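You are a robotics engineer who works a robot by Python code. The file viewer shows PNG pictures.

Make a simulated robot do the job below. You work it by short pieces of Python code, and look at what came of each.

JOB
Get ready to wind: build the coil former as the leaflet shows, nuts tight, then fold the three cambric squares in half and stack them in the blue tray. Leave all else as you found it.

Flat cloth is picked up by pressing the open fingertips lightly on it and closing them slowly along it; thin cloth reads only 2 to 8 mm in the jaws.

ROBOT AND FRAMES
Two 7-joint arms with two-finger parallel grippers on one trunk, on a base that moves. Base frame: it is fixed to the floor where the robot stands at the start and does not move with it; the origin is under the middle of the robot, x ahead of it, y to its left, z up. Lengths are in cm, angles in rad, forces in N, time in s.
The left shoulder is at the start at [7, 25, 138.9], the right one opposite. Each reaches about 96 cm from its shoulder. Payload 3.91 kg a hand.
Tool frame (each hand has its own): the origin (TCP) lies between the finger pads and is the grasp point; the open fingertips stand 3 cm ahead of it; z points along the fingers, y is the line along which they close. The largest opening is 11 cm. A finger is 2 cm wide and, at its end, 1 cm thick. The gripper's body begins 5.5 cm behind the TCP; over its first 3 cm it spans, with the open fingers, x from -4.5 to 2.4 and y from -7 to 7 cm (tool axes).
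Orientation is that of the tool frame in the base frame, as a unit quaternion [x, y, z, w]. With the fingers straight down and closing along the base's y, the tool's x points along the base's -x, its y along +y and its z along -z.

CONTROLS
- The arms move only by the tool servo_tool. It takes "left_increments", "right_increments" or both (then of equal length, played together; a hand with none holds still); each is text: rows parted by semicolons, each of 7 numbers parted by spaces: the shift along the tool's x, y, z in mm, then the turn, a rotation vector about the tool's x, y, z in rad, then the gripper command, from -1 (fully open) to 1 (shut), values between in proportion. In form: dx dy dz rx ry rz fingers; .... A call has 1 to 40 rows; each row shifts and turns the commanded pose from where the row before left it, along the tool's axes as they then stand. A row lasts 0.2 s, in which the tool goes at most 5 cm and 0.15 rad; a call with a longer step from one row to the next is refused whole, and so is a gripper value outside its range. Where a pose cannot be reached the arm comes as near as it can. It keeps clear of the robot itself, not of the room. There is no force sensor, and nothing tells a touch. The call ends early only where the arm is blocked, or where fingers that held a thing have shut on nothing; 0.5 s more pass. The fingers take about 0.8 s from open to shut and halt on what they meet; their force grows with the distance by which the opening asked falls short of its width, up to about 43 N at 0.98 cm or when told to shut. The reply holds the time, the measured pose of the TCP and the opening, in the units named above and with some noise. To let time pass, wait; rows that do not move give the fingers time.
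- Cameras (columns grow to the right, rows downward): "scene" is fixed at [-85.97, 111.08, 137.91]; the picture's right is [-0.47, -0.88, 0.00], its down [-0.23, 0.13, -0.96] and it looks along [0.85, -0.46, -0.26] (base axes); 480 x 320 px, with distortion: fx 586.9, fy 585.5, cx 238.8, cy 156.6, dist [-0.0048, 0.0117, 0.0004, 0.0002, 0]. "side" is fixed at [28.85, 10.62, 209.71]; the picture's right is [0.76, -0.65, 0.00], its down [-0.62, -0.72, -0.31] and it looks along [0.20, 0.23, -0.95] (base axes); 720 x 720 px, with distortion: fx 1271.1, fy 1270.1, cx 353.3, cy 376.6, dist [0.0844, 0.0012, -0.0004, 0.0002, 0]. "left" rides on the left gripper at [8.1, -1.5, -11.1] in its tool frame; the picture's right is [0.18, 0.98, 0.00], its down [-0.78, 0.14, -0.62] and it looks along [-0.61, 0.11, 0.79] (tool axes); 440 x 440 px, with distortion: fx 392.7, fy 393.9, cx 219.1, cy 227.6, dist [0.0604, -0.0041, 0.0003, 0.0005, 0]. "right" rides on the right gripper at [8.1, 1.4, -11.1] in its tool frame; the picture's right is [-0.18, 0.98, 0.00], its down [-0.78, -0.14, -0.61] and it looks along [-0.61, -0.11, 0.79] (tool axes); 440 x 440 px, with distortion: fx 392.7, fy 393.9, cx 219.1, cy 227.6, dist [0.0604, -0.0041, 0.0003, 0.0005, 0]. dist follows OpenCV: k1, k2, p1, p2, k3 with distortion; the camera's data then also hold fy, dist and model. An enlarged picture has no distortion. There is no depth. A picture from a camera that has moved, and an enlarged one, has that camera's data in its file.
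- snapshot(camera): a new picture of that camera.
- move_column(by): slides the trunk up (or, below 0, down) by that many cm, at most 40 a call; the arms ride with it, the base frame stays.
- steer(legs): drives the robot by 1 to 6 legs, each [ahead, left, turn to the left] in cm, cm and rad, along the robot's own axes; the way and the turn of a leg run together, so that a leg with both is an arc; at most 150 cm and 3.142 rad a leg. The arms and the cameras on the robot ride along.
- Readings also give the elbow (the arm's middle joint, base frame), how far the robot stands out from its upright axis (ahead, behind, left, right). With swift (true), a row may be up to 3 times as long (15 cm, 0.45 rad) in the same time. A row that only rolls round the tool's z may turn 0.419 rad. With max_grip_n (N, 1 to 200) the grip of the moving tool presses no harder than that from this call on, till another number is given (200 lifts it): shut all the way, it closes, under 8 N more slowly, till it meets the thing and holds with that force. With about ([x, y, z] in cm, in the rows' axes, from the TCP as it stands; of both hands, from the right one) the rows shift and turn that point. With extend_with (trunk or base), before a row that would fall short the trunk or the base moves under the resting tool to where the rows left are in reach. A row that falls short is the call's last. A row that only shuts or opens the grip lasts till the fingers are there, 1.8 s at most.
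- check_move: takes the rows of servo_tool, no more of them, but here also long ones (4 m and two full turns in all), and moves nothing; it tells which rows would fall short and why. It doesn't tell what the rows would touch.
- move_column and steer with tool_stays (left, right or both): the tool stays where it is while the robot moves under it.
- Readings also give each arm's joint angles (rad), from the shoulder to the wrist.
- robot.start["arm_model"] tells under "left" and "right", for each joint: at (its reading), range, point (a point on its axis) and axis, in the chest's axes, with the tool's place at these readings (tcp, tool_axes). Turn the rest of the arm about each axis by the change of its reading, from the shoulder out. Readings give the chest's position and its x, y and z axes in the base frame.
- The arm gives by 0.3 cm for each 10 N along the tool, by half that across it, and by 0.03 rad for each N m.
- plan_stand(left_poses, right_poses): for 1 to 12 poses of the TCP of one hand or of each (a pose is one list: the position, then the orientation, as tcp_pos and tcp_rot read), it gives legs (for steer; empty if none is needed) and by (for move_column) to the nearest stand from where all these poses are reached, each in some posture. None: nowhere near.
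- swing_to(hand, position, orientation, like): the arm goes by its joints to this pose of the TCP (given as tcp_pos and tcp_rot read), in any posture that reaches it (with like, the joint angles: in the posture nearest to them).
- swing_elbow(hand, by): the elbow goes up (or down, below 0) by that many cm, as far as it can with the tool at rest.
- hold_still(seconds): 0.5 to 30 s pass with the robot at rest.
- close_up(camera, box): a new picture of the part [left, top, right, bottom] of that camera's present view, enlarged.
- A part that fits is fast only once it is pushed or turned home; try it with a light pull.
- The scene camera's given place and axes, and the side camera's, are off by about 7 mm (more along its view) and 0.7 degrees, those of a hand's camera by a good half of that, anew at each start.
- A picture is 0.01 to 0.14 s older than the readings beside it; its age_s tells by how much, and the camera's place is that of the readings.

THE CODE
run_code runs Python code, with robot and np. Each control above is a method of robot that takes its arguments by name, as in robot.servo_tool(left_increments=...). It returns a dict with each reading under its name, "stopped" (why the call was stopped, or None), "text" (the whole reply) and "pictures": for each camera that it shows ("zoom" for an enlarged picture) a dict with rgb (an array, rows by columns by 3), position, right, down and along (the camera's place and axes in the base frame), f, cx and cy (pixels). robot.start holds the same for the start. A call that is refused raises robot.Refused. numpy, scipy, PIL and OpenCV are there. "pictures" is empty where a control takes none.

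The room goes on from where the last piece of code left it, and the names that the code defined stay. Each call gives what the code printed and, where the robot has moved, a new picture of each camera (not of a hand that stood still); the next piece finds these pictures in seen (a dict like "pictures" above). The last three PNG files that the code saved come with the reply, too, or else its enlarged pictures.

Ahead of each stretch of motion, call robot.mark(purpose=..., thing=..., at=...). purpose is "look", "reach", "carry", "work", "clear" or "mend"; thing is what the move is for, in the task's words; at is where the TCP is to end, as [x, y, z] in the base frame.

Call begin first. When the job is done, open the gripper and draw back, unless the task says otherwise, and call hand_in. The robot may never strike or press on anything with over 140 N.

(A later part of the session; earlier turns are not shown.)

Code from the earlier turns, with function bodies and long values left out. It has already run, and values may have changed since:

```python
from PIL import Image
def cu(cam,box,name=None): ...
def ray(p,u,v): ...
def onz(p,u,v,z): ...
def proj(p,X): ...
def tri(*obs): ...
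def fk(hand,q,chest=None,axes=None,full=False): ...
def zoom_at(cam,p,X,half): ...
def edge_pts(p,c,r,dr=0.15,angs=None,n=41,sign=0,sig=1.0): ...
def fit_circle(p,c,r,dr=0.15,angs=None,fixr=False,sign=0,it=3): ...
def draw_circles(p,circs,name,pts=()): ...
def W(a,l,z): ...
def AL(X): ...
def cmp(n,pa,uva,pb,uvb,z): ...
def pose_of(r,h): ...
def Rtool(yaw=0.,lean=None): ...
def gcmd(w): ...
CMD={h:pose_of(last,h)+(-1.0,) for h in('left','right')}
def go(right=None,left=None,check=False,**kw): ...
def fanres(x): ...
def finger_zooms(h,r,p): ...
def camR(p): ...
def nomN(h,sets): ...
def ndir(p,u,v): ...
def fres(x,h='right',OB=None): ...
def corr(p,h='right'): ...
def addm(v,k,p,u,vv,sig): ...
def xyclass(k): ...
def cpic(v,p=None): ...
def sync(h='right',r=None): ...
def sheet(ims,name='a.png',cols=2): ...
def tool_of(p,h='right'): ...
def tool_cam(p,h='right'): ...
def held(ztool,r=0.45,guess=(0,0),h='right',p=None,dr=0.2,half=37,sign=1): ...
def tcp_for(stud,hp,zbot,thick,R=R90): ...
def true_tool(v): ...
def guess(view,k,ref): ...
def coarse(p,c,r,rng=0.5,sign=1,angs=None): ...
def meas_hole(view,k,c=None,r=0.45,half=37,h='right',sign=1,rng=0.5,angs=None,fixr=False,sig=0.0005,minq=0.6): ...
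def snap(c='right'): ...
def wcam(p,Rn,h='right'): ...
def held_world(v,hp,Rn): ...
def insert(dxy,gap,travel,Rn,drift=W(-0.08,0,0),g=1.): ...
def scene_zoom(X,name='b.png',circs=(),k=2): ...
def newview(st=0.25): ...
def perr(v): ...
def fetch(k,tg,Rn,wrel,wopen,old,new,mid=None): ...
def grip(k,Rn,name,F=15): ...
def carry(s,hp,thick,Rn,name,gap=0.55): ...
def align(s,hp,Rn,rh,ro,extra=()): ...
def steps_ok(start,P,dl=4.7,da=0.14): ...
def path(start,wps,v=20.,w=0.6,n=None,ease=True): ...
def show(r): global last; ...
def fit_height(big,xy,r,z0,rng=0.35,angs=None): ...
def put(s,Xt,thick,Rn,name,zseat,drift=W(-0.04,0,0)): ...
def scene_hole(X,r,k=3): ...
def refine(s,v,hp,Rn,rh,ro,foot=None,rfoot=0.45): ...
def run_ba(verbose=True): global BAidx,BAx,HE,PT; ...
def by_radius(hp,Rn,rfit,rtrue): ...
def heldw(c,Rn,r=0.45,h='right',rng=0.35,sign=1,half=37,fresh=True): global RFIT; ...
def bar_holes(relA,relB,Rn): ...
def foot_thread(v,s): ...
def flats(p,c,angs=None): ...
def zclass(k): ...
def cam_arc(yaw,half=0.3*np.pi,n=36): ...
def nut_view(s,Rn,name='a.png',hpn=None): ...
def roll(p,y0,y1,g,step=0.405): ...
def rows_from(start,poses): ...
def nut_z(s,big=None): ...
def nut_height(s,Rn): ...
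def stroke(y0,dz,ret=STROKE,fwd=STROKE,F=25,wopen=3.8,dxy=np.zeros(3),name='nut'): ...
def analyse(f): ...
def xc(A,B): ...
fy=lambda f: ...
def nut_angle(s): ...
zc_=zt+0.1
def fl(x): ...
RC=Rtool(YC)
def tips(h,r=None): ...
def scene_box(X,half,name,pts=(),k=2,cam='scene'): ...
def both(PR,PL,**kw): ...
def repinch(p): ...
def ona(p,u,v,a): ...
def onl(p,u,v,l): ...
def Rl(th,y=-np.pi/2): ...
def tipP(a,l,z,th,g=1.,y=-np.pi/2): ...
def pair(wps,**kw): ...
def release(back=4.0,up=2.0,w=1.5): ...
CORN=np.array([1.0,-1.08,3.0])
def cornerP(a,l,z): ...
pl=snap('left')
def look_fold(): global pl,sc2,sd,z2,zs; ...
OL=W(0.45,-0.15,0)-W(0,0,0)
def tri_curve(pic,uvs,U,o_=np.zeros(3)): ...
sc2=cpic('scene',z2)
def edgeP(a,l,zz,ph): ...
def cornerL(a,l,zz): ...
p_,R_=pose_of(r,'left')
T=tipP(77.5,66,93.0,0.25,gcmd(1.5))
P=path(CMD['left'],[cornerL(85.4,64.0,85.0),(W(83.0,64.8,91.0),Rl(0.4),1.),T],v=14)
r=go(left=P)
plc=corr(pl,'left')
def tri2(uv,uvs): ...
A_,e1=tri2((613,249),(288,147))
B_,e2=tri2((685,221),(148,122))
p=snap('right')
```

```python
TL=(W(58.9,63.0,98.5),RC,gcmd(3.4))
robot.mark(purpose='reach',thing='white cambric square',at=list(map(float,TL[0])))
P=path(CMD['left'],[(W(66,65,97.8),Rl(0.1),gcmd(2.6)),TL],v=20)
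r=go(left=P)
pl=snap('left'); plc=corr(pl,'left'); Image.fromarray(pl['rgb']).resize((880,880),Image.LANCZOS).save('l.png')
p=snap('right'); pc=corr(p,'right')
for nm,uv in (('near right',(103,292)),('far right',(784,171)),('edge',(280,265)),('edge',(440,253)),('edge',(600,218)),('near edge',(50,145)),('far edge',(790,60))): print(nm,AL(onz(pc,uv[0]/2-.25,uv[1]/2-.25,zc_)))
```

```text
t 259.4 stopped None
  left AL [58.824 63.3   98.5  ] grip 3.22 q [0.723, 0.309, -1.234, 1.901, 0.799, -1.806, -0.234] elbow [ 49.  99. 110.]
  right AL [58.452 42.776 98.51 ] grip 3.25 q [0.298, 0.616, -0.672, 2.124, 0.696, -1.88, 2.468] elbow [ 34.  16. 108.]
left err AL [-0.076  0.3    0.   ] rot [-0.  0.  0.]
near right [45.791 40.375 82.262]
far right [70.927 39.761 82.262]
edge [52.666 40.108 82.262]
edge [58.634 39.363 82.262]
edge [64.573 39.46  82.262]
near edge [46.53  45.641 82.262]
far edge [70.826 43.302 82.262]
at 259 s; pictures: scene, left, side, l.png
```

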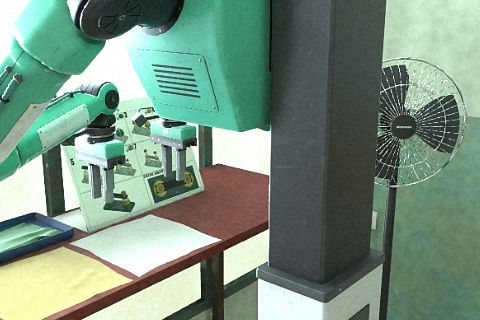

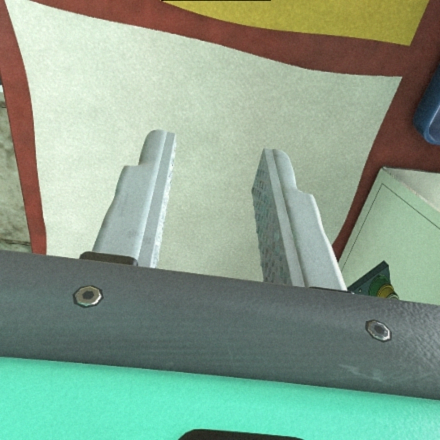

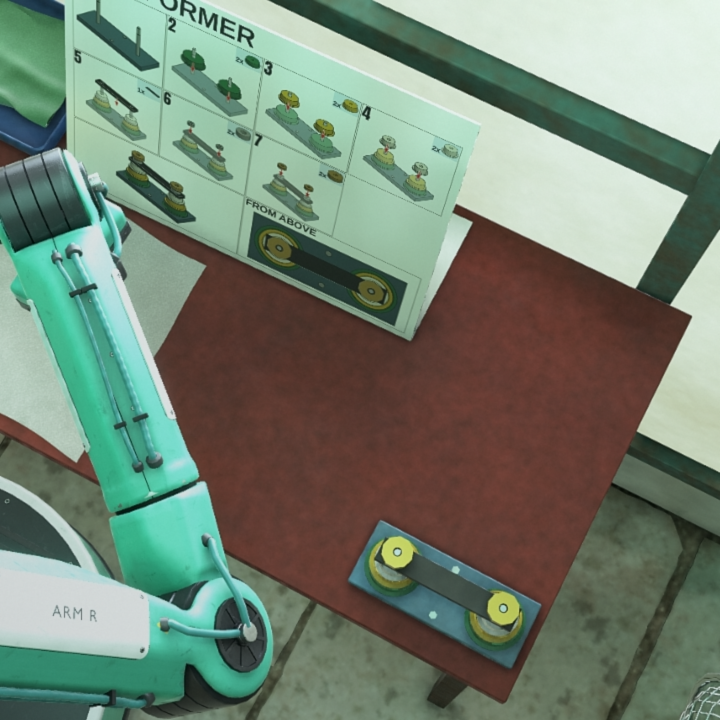

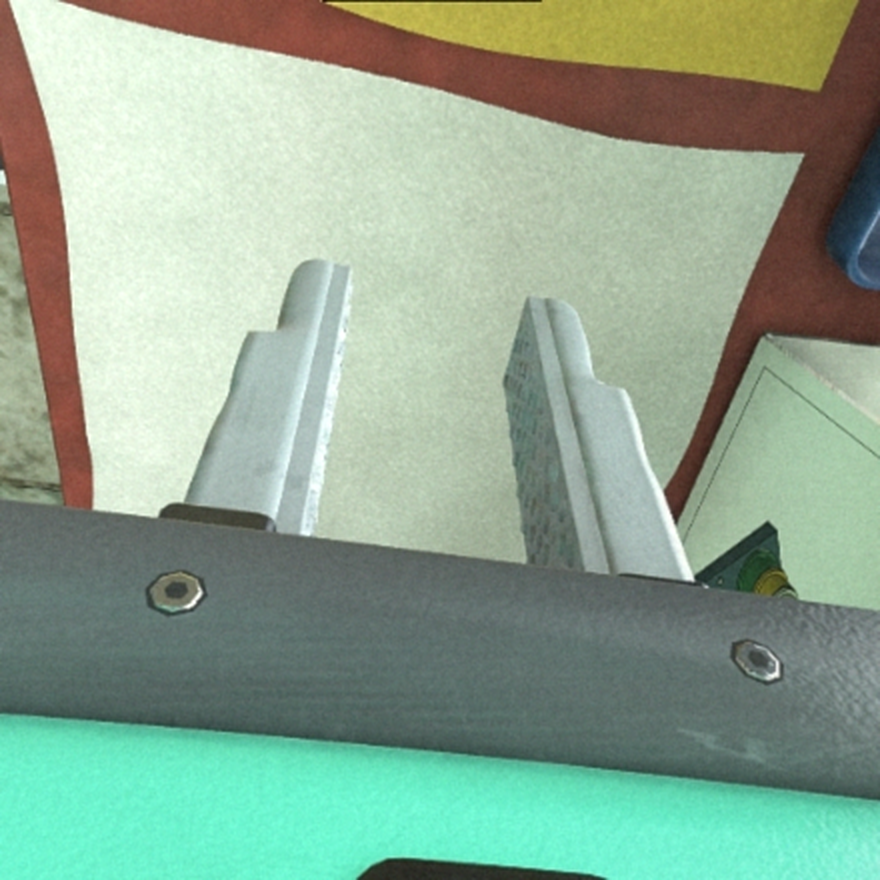

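```python
import cv2
def outline(pic,maskf,zz):
    im=pic['rgb'].astype(float); m=maskf(im).astype(np.uint8)
    m=cv2.morphologyEx(m,cv2.MORPH_OPEN,np.ones((3,3),np.uint8))
    n,lab,st,_=cv2.connectedComponentsWithStats(m,connectivity=4); k=lab[40,220] if lab[40,220] else lab[90,220]
    c=max(cv2.findContours((lab==k).astype(np.uint8),cv2.RETR_EXTERNAL,cv2.CHAIN_APPROX_NONE)[0],key=len)[:,0]
    c=c[(c[:,0]>0)&(c[:,1]>0)&(c[:,0]<439)]
    return np.array([AL(onz(pic,u,v,zz)) for u,v in c]),c
wm=lambda im:(im[...,1]>125)&(im[...,2]>100)
import matplotlib; matplotlib.use('Agg'); import matplotlib.pyplot as plt
OR_,cr=outline(pc,wm,zc_); OL_,cl=outline(plc,wm,zc_)
def spans(O,ls):
    for l in ls:
        q=O[abs(O[:,1]-l)<0.2]
        lo=q[q[:,0]<49,0]; hi=q[q[:,0]>68,0]
        if len(lo) and len(hi): print(l,round(np.median(lo),2),round(np.median(hi),2),'mid',round((np.median(lo)+np.median(hi))/2,2),'w',round(np.median(hi)-np.median(lo),2))
spans(OR_,(41,42,43,44,45)); spans(OL_,(56,58,60,61,62,63,64))
for O,nm in((OR_,'R'),(OL_,'L')):
    q=O[abs(O[:,0]-58.5)<0.3]; print(nm,q[:,1].min().round(2),q[:,1].max().round(2))
```

```text
Traceback (most recent call last):
  File "code129", line 10, in <module>
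    import matplotlib; matplotlib.use('Agg'); import matplotlib.pyplot as plt
    ^^^^^^^^^^^^^^^^^
ModuleNotFoundError: No module named 'matplotlib'
at 259 s; pictures: none, as the robot has not moved
```

```python
OR_,cr=outline(pc,wm,zc_); OL_,cl=outline(plc,wm,zc_)
def spans(O,ls):
    for l in ls:
        q=O[abs(O[:,1]-l)<0.2]
        lo=q[q[:,0]<49,0]; hi=q[q[:,0]>68,0]
        if len(lo) and len(hi): print(l,round(np.median(lo),2),round(np.median(hi),2),'mid',round((np.median(lo)+np.median(hi))/2,2),'w',round(np.median(hi)-np.median(lo),2))
spans(OR_,(41,42,43,44,45)); spans(OL_,(56,58,60,61,62,63,64))
for O,nm in((OR_,'R'),(OL_,'L')):
    q=O[abs(O[:,0]-58.5)<0.3]; print(nm,q[:,1].min().round(2),q[:,1].max().round(2))
im=np.concatenate([pc['rgb'].copy(),plc['rgb'].copy()],1); im[cr[:,1],cr[:,0]]=(255,0,255); im[cl[:,1],cl[:,0]+440]=(255,0,255); Image.fromarray(im).save('a.png')
z=cu('scene',[60,205,230,300],None); Image.fromarray(z['rgb']).resize((960,640),Image.LANCZOS).save('sc.png')
```

```text
41 45.84 70.85 mid 58.35 w 25.01
42 45.96 70.83 mid 58.4 w 24.87
43 46.13 70.81 mid 58.47 w 24.68
44 46.27 70.88 mid 58.58 w 24.61
45 46.39 70.94 mid 58.66 w 24.55
56 46.45 71.34 mid 58.89 w 24.88
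58 46.54 71.15 mid 58.85 w 24.61
60 46.52 71.04 mid 58.78 w 24.52
61 46.44 71.04 mid 58.74 w 24.61
62 46.34 71.03 mid 58.68 w 24.69
63 46.18 71.03 mid 58.61 w 24.85
64 46.04 69.62 mid 57.83 w 23.59
R 39.44 47.59
L 43.98 64.42
at 259 s; pictures: a.png, sc.png
```

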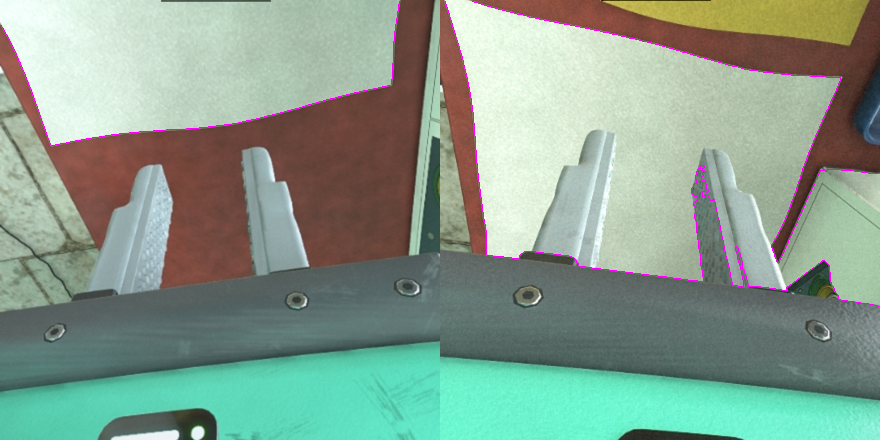

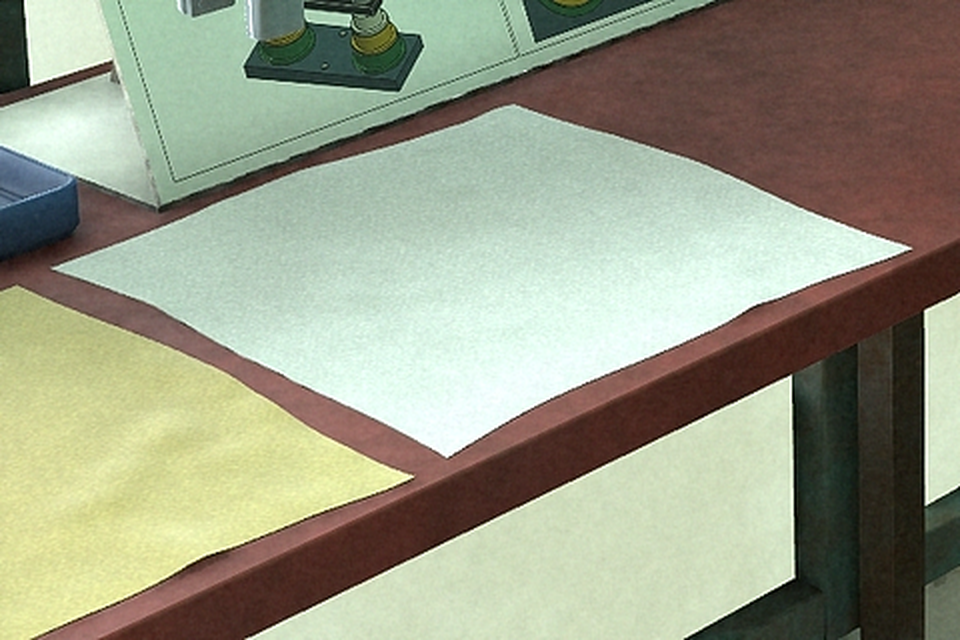

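```python
GR=np.array([58.42,42.37]); GL=np.array([58.55,62.4])
ER=np.array([-0.18,0.30,0.03]); ELv=np.array([-0.08,0.33,-0.02])
def gp(G,E,zz,g): return (W(G[0]-E[0],G[1]-E[1],zz-E[2]),RC,g)
g34=gcmd(3.4)
robot.mark(purpose='reach',thing='white cambric square',at=list(map(float,gp(GR,ER,85.2,g34)[0])))
PR=path(CMD['right'],[gp(GR,ER,86.2,g34)],v=16); PL=path(CMD['left'],[gp(GL,ELv,86.2,g34)],v=16,n=len(PR))
r=both(PR,PL)
for h in('right','left'): print(h,[AL(t).round(2) for t in tips(h,r)])
```

```text
t 261.2 stopped None
  left AL [58.523 62.376 86.19 ] grip 3.22 q [0.616, 0.283, -1.333, 1.66, 0.661, -1.555, -0.318] elbow [ 46.  98. 107.]
  right AL [58.503 42.444 86.15 ] grip 3.25 q [0.197, 0.592, -0.749, 1.878, 0.559, -1.59, 2.372] elbow [ 31.  17. 106.]
right err AL [-0.097  0.374 -0.02 ] rot [ 0.004 -0.007  0.   ]
left err AL [-0.107  0.306 -0.03 ] rot [-0. -0.  0.]
right [array([56.8 , 41.49, 83.13]), array([56.84, 43.49, 83.14]), array([60.21, 41.42, 83.16]), array([60.25, 43.42, 83.17])]
left [array([56.81, 61.41, 83.19]), array([56.85, 63.41, 83.19]), array([60.19, 61.34, 83.19]), array([60.23, 63.34, 83.19])]
at 261 s; pictures: scene, right, left, side
```

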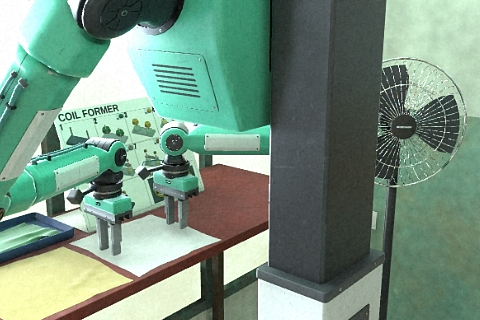

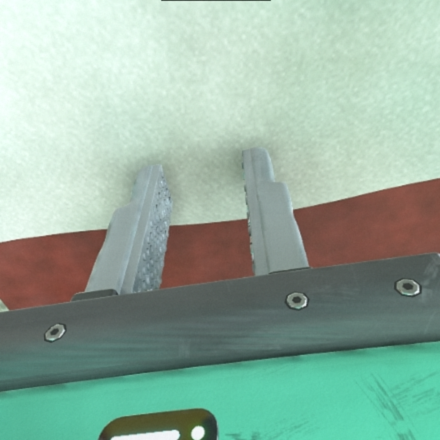

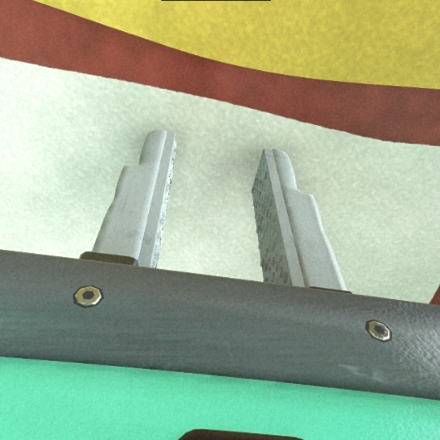

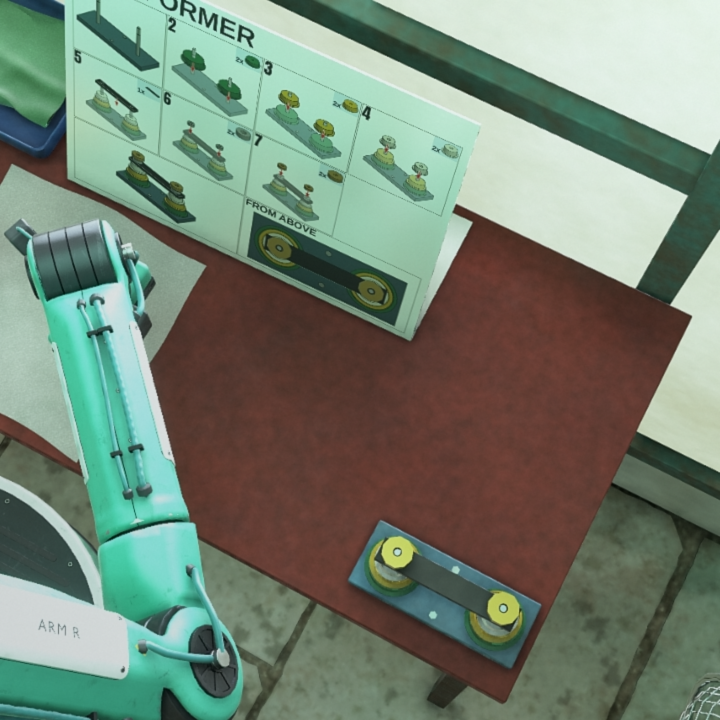

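```python
ER=np.array([-0.10,0.37,-0.02]); ELv=np.array([-0.10,0.31,-0.03])
robot.mark(purpose='work',thing='white cambric square: pinch the middle line',at=list(map(float,gp(GR,ER,85.2,g34)[0])))
r=both([gp(GR,ER,zz,g34) for zz in (85.6,85.25,85.06)],[gp(GL,ELv,zz,g34) for zz in (85.6,85.25,85.03)])
```

```text
t 261.9 stopped None
  left AL [58.586 62.427 85.26 ] grip 3.22 q [0.609, 0.279, -1.337, 1.637, 0.653, -1.534, -0.326] elbow [ 46.  97. 107.]
  right AL [58.376 42.311 85.24 ] grip 3.25 q [0.188, 0.586, -0.752, 1.859, 0.548, -1.569, 2.363] elbow [ 31.  17. 106.]
right err AL [-0.144  0.311  0.16 ] rot [ 0.004 -0.007  0.   ]
left err AL [-0.064  0.337  0.2  ] rot [0. 0. 0.]
at 262 s; pictures: scene, right, left, side
```

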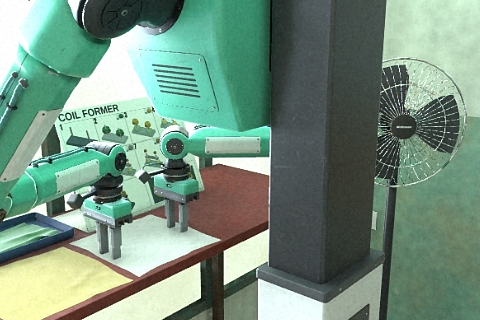

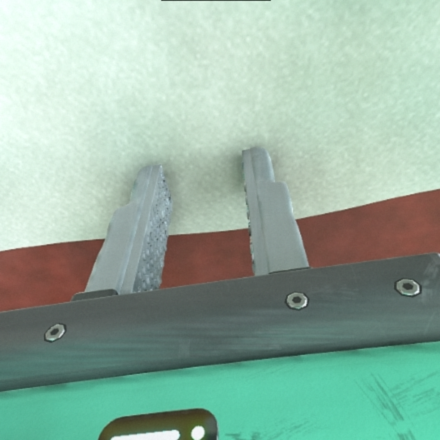

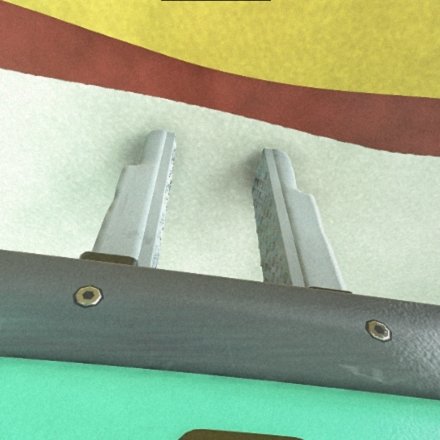

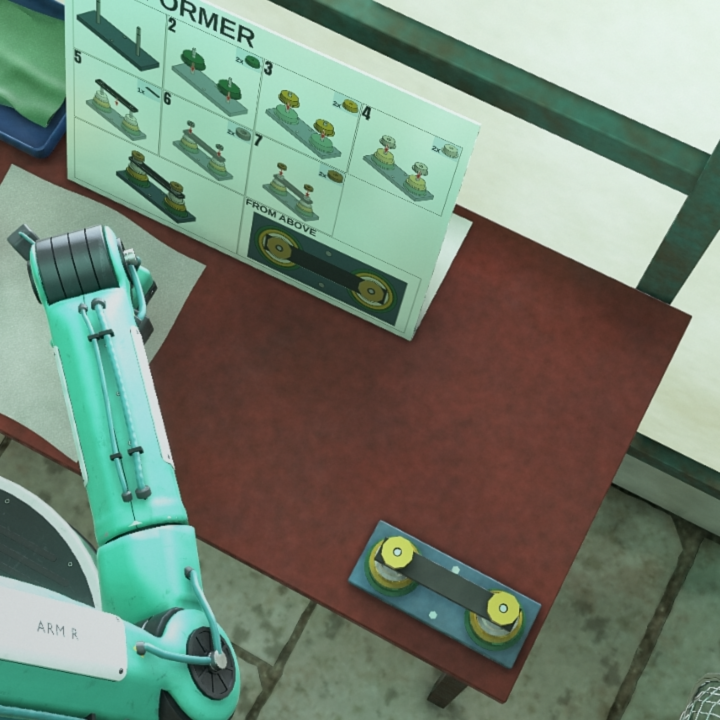

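```python
ws=(2.9,2.45,2.0,1.55)
r=both([gp(GR,ER,85.09,gcmd(w)) for w in ws],[gp(GL,ELv,85.09,gcmd(w)) for w in ws],max_grip_n=30)
def hands2(name='a.png'):
    global p,pl,pc,plc
    p=snap('right'); pl=snap('left'); pc=corr(p,'right'); plc=corr(pl,'left')
    im=np.concatenate([pl['rgb'][:330],p['rgb'][:330]],1); Image.fromarray(im).resize((1760,660),Image.LANCZOS).save(name)
hands2()
z=cu('scene',[60,205,230,300],None); Image.fromarray(z['rgb']).resize((960,640),Image.LANCZOS).save('sc.png')
```

```text
t 263.9 stopped None
  left AL [58.682 62.399 85.25 ] grip 1.57 q [0.611, 0.276, -1.339, 1.634, 0.653, -1.538, -0.326] elbow [ 46.  97. 107.]
  right AL [58.403 42.354 85.25 ] grip 1.54 q [0.188, 0.586, -0.749, 1.857, 0.552, -1.567, 2.361] elbow [ 31.  17. 106.]
right err AL [-0.117  0.354  0.14 ] rot [ 0.007 -0.007  0.   ]
left err AL [0.032 0.309 0.13 ] rot [ 0.004 -0.002  0.   ]
at 264 s; pictures: scene, right, left, side, a.png, sc.png
```

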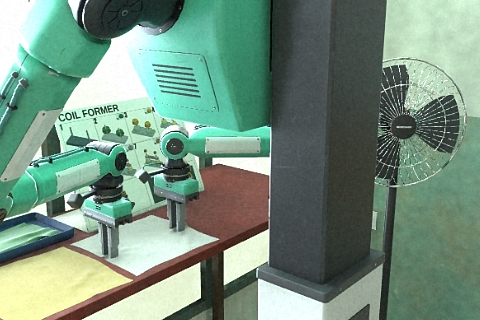

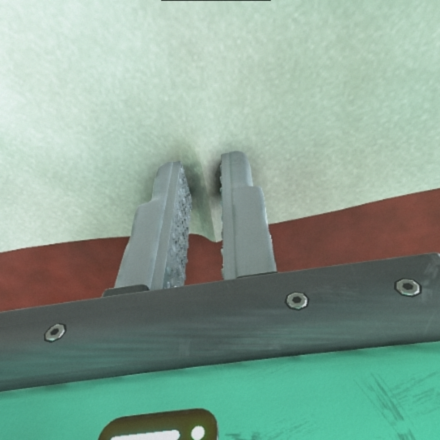

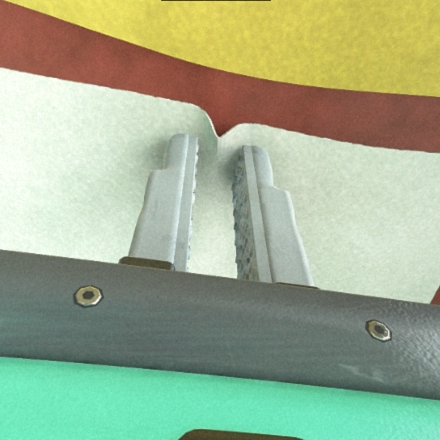

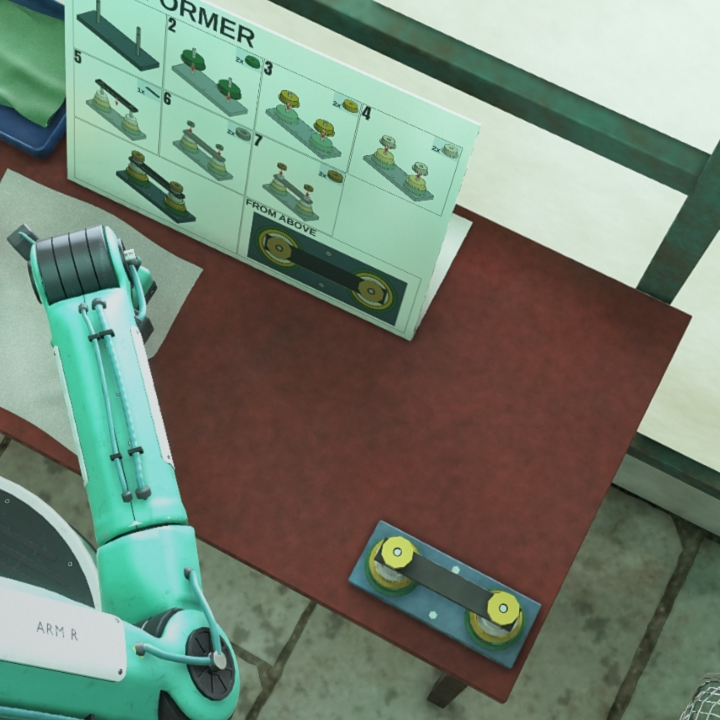

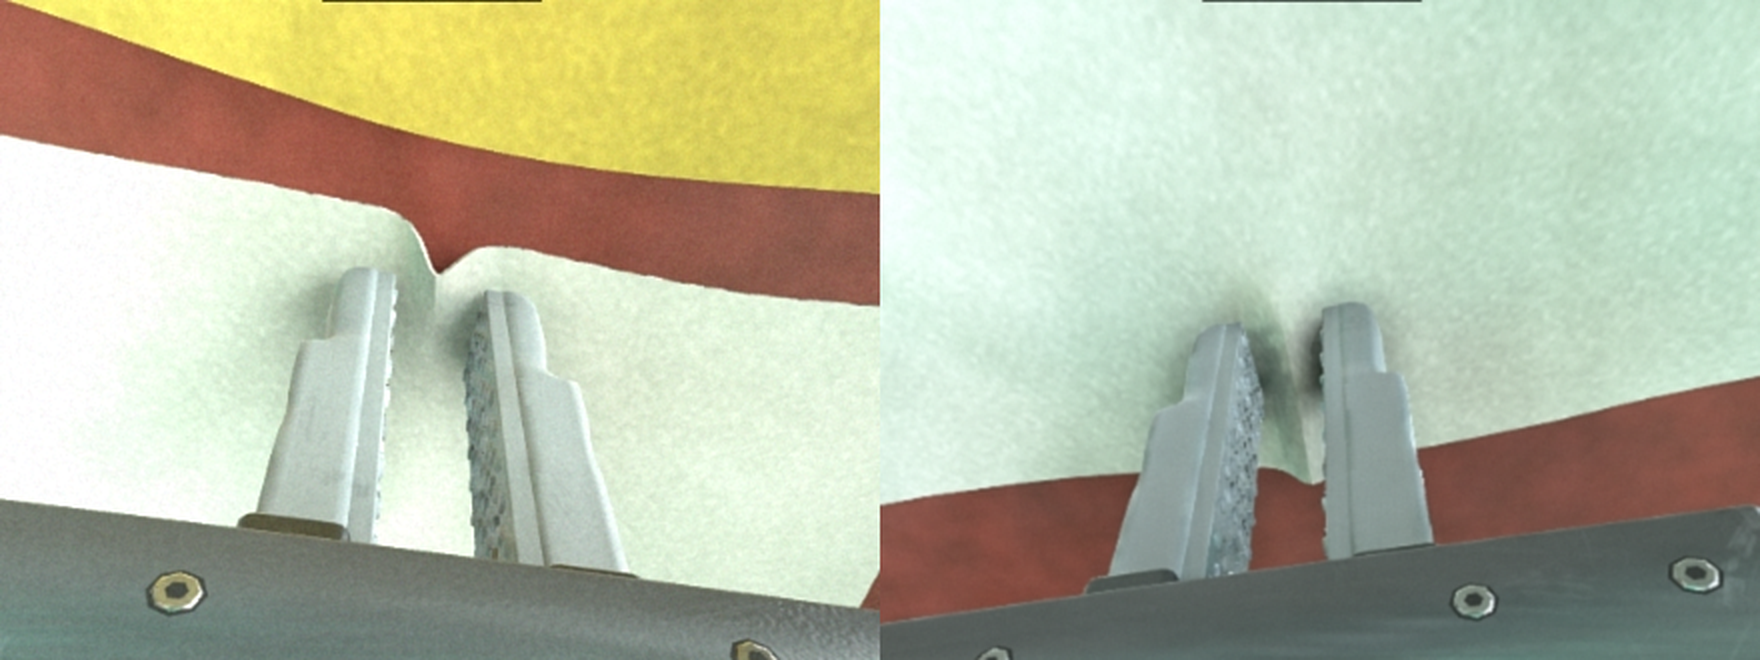

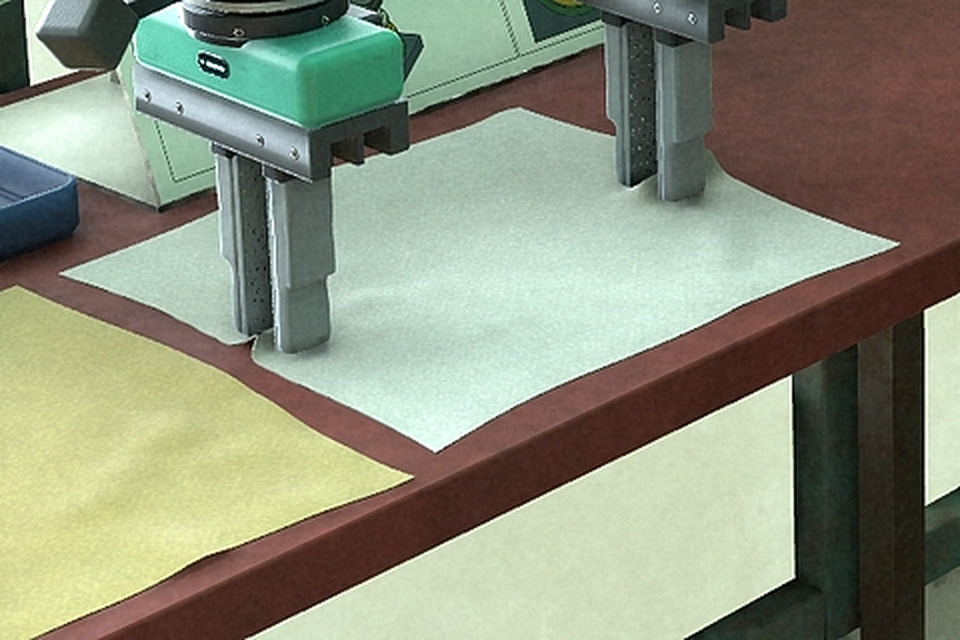

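```python
r=both([gp(GR,ER,85.12,gcmd(1.2)),gp(GR,ER,85.15,1.)],[gp(GL,ELv,85.12,gcmd(1.2)),gp(GL,ELv,85.15,1.)],max_grip_n=30)
if 0.05<r['right_grip_width']<0.9 and 0.05<r['left_grip_width']<0.9:
    robot.mark(purpose='work',thing='white cambric square: lift so that it folds in half',at=list(map(float,gp(GR,ER,100.6,1.)[0])))
    PR=path(CMD['right'],[gp(GR+[0.1,0],ER,100.6,1.)],n=10); PL=path(CMD['left'],[gp(GL,ELv,100.6,1.)],n=10)
    r=both(PR,PL)
hands2()
z=cu('scene',[60,150,240,270],None); Image.fromarray(z['rgb']).resize((960,640),Image.LANCZOS).save('sc.png')
```

```text
t 265.8 stopped None
  left AL [58.673 62.403 85.26 ] grip 0.17 q [0.609, 0.278, -1.337, 1.635, 0.653, -1.536, -0.326] elbow [ 46.  97. 107.]
  right AL [58.409 42.449 85.34 ] grip 0.17 q [0.19, 0.585, -0.75, 1.861, 0.55, -1.576, 2.365] elbow [ 31.  17. 106.]
right err AL [-0.111  0.449  0.17 ] rot [ 0.002 -0.006  0.   ]
left err AL [0.023 0.313 0.08 ] rot [0. 0. 0.]
t 268.2 stopped None
  left AL [ 58.564  62.371 100.66 ] grip 0.17 q [0.819, 0.305, -1.302, 1.922, 0.887, -1.791, -0.15] elbow [ 52.  98. 113.]
  right AL [ 58.396  42.282 100.65 ] grip 0.17 q [0.358, 0.661, -0.698, 2.155, 0.777, -1.892, 2.519] elbow [ 36.  15. 109.]
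right err AL [-0.224  0.282  0.03 ] rot [ 0.003 -0.005  0.003]
left err AL [-0.086  0.281  0.03 ] rot [0. 0. 0.]
at 269 s; pictures: scene, right, left, side, a.png, sc.png
```

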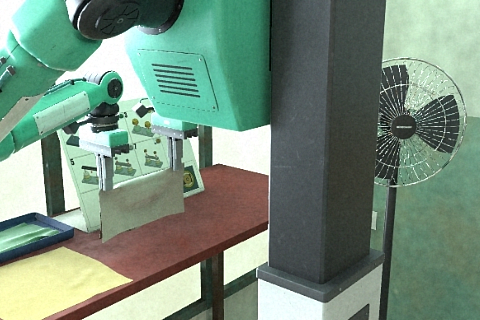

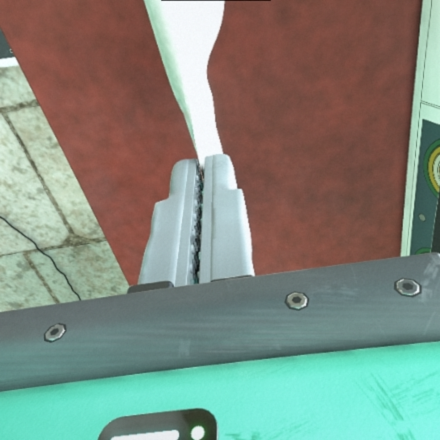

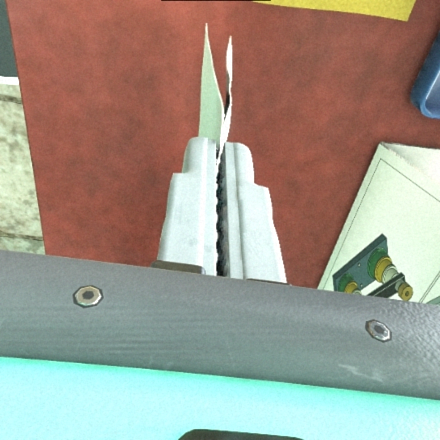

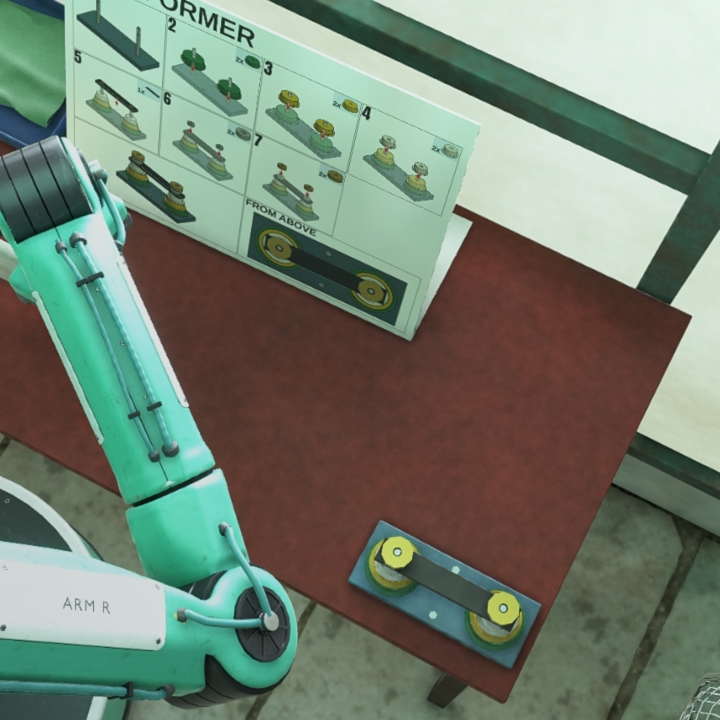

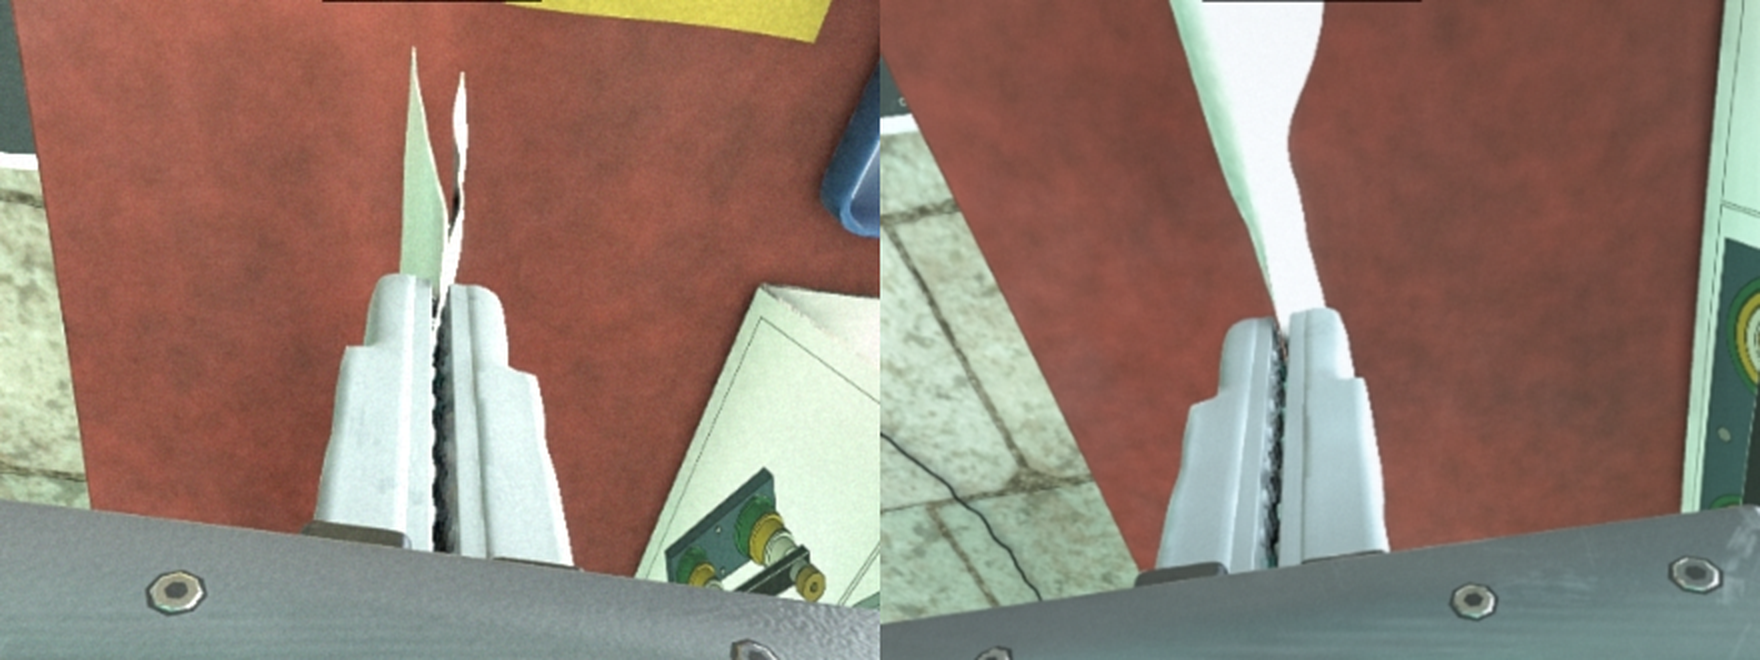

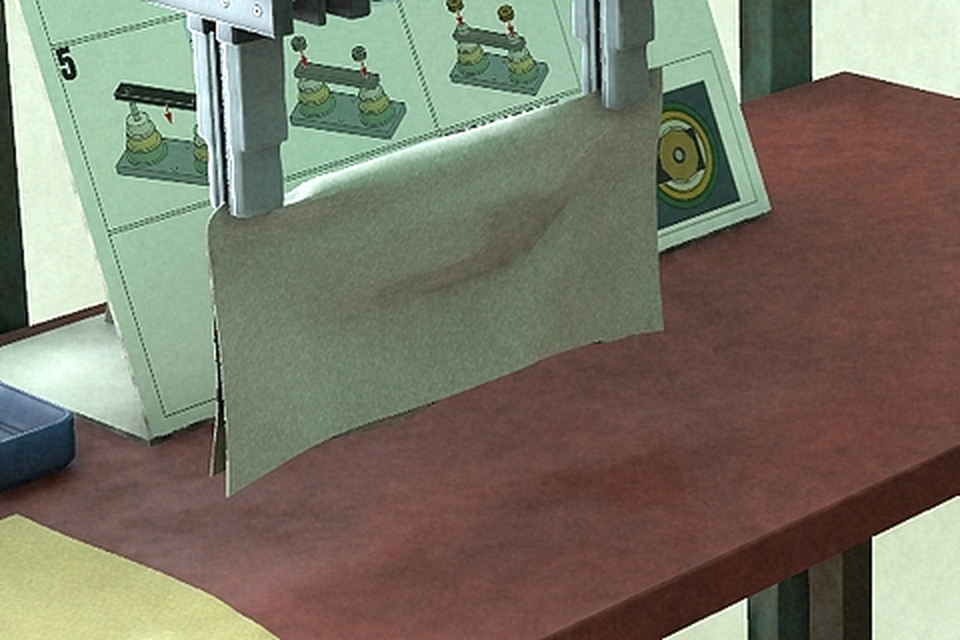

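```python
HALF=10.09
PR,PL=pair([(61.5,69,98.2,0.28,1.,0.1,-0.1),(72,76.2,98.3,0.6,1.,0.3,-0.2),(83,76.4,98.3,0.87,1.,0.4,-0.25),(88.6,76.4,98.1,0.9,1.,0.4,-0.25)],v=17)
for a_,b_ in list(zip(PR,PL))[::2]: print(AL(a_[0]+3*a_[1][:,2]).round(1),AL(b_[0]+3*b_[1][:,2]).round(1))
rr=robot.check_move(right_increments=rows_from(CMD['right'],PR),left_increments=rows_from(CMD['left'],PL)); print(rr['text'])
```

```text
rows 18 spacing 20.05 20.18
[58.6 42.5 97.6] [58.7 62.6 97.6]
[58.9 46.3 97.8] [58.9 66.4 97.8]
[59.9 52.7 98. ] [59.8 72.8 98. ]
[61.4 58.3 98.1] [61.2 78.3 98.1]
[65.5 63.2 98.1] [65.2 83.3 98.2]
[72.2 66.1 98.1] [71.8 86.3 98.2]
[78.9 66.3 98.1] [78.5 86.5 98.2]
[85.3 66.3 98. ] [84.9 86.5 98.1]
[88.6 66.3 97.9] [88.2 86.5 98. ]
every row is in reach
at 269 s; pictures: scene, side
```

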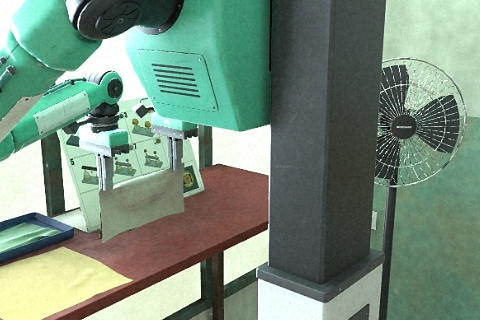

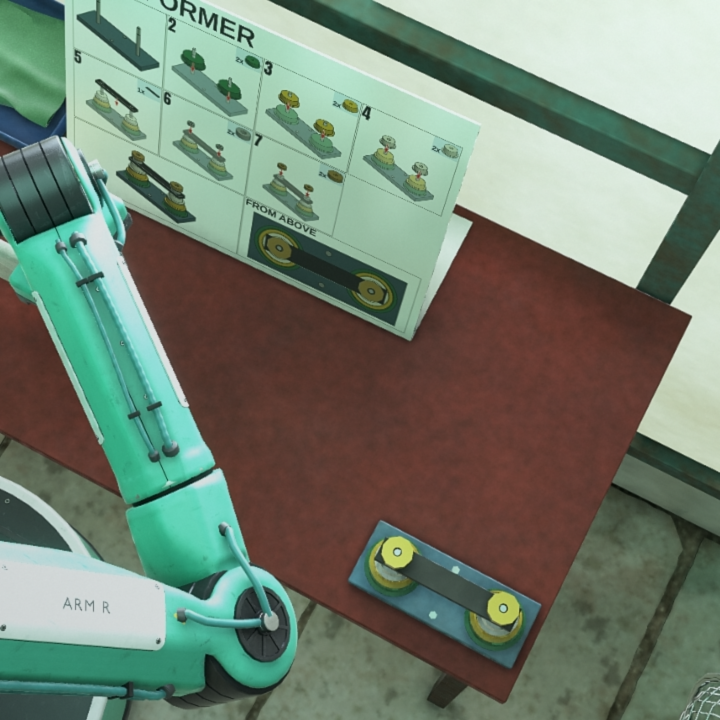

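```python
robot.mark(purpose='carry',thing='white cambric square to the blue tray',at=list(map(float,PR[-1][0])))
r=both(PR,PL)
hands2()
z=cu('scene',[0,150,150,250],None); Image.fromarray(z['rgb']).resize((960,640),Image.LANCZOS).save('sc.png')
for h in('right','left'): print(h,AL(np.mean(tips(h,r),0)))
```

```text
t 273.9 stopped None
  left AL [86.247 86.87  99.85 ] grip 0.17 q [0.812, 0.74, -1.225, 1.669, 0.18, -0.946, -0.36] elbow [ 46. 114. 118.]
  right AL [86.247 66.769 99.98 ] grip 0.17 q [0.721, 0.099, -1.075, 1.389, -0.119, -1.206, 2.679] elbow [ 50.  36. 110.]
right err AL [-0.403  0.459  0.265] rot [ 0.    -0.003  0.007]
left err AL [-0.003  0.38  -0.035] rot [-0.002  0.005 -0.004]
right [88.603 66.786 98.123]
left [88.588 86.856 97.974]
at 274 s; pictures: scene, right, left, side, a.png, sc.png
```

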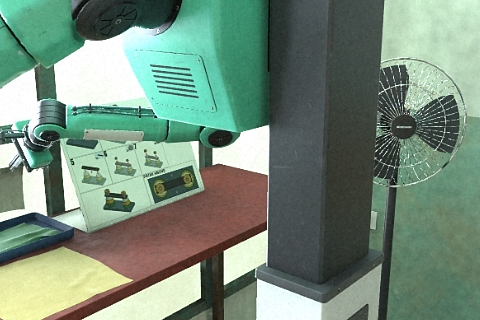

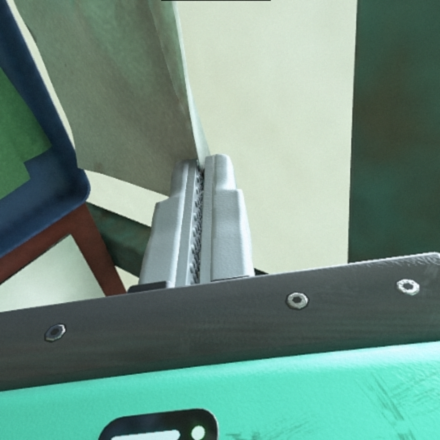

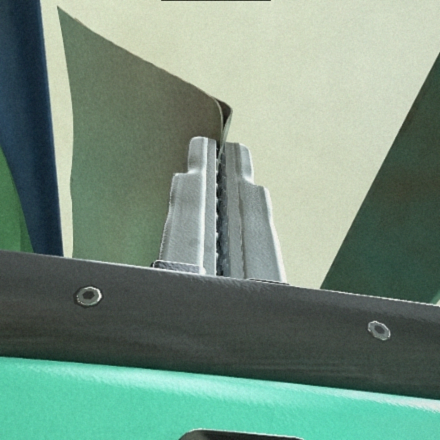

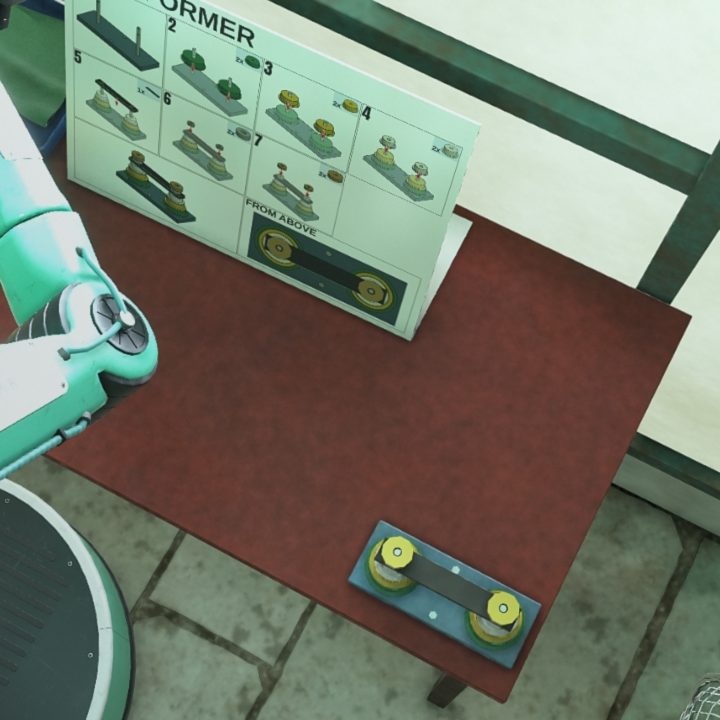

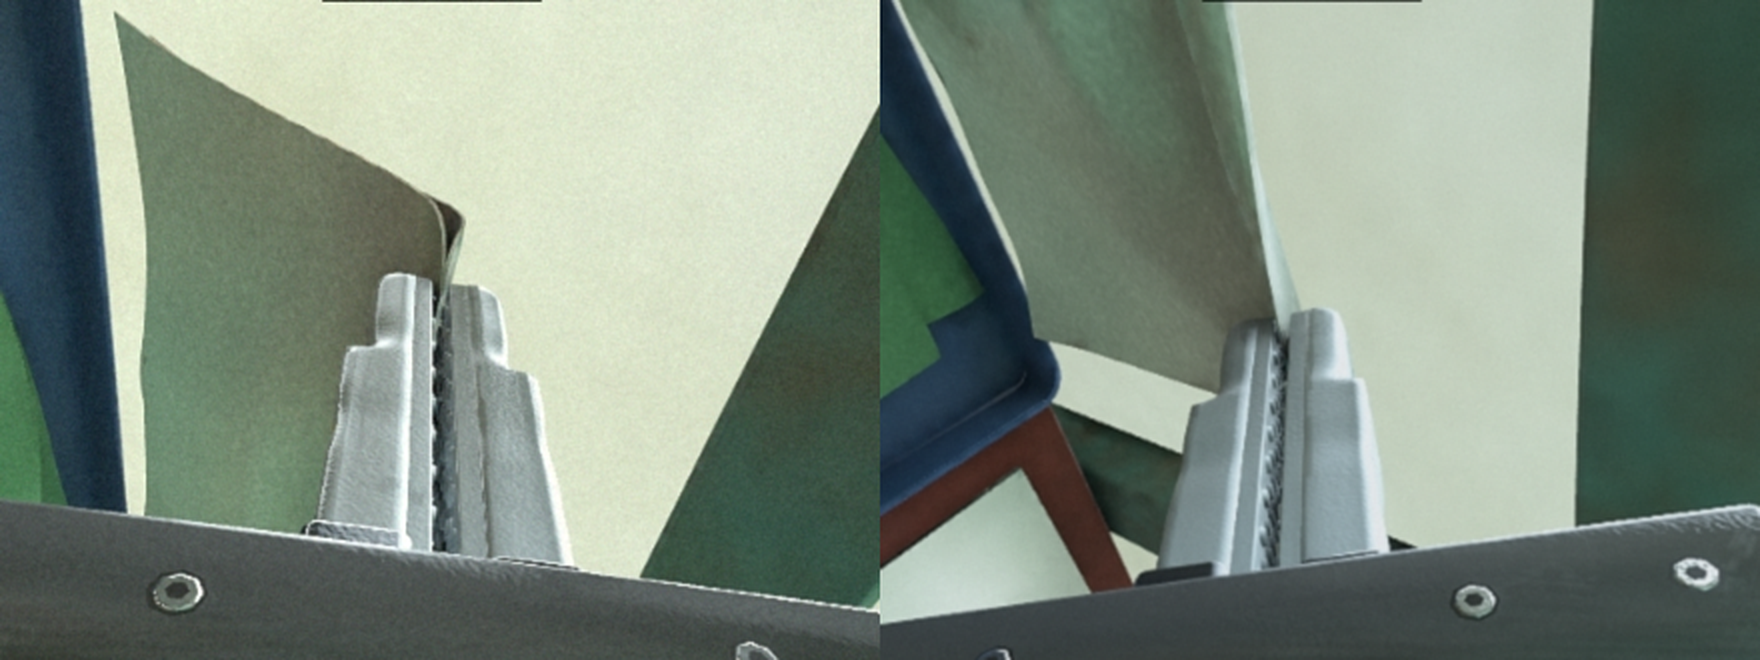

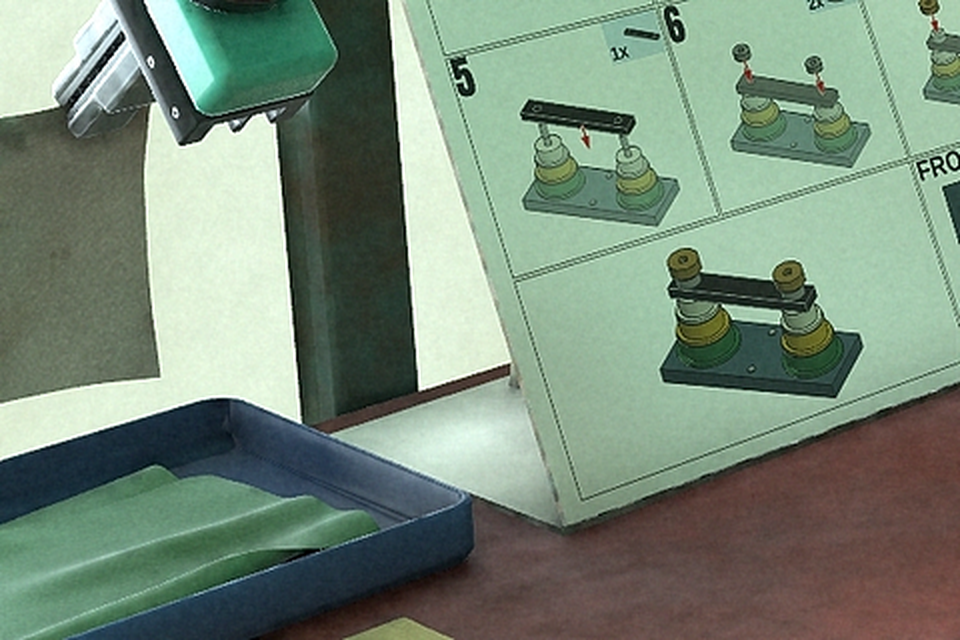

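```python
sc=cpic('scene',z); ORr=W(0.2,-0.44,0)-W(0,0,0)
q=dict(pc); q['position']=np.array(pc['position'])+ORr
X,e=tri((q,155/2,337/2),(sc,159/2,377/2)); print(AL(X),e)
for zz in (86.6,87.0,87.4): print(AL(onz(plc,115/2,12/2,zz)+OL),AL(onz(plc,145/2,260/2,zz)+OL))
print('rim',AL(onz(plc,80/2,2/2,84.7)+OL),AL(onz(plc,127/2,510/2,84.7)+OL),AL(onz(pc,128/2,260/2,84.7)+ORr))
```

```text
[89.156 64.363 86.687] [0.096, 0.096]
[90.014 89.218 86.6  ] [90.382 82.761 86.6  ]
[89.749 89.323 87.   ] [90.109 83.001 87.   ]
[89.484 89.427 87.4  ] [89.836 83.241 87.4  ]
rim [90.314 88.942 84.7  ] [90.284 71.337 84.7  ] [90.339 66.01  84.7  ]
at 274 s; pictures: none, as the robot has not moved
```

```python
PR,PL=pair([(90.3,76.4,96.9,0.92,1.,0.4,-0.25),(90.1,76.4,95.3,0.92,1.,0.4,-0.25),(84.6,76.4,89.8,0.8,1.,0.4,-0.25),(79.5,76.4,85.7,0.66,1.,0.4,-0.2),(77.1,76.4,84.7,0.61,1.,0.4,-0.15)],v=9)
rr=robot.check_move(right_increments=rows_from(CMD['right'],PR),left_increments=rows_from(CMD['left'],PL)); print(rr['text'])
if 'every row' in rr['text']:
    robot.mark(purpose='carry',thing='white cambric square: lay it on the green one in the blue tray',at=list(map(float,PR[-1][0])))
    r=both(PR,PL)
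    hands2()
    z=cu('scene',[0,190,105,260],None); Image.fromarray(z['rgb']).resize((960,640),Image.LANCZOS).save('sc.png')
    for h in('right','left'): print(h,AL(np.mean(tips(h,r),0)))
```

```text
rows 15 spacing 20.18 20.19
every row is in reach
t 277.7 stopped None
  left AL [75.278 86.793 87.06 ] grip 0.17 q [0.661, 0.756, -1.314, 1.679, 0.264, -0.97, -0.339] elbow [ 43. 114. 115.]
  right AL [75.456 66.707 87.22 ] grip 0.17 q [0.492, 0.093, -1.047, 1.4, -0.061, -1.25, 2.63] elbow [ 43.  36. 104.]
right err AL [-0.325  0.397  0.211] rot [ 0.002 -0.004  0.007]
left err AL [-0.104  0.303 -0.019] rot [ 0.    -0.004 -0.001]
right [77.184 66.725 84.768]
left [77.007 86.792 84.609]
at 278 s; pictures: scene, right, left, side, a.png, sc.png
```

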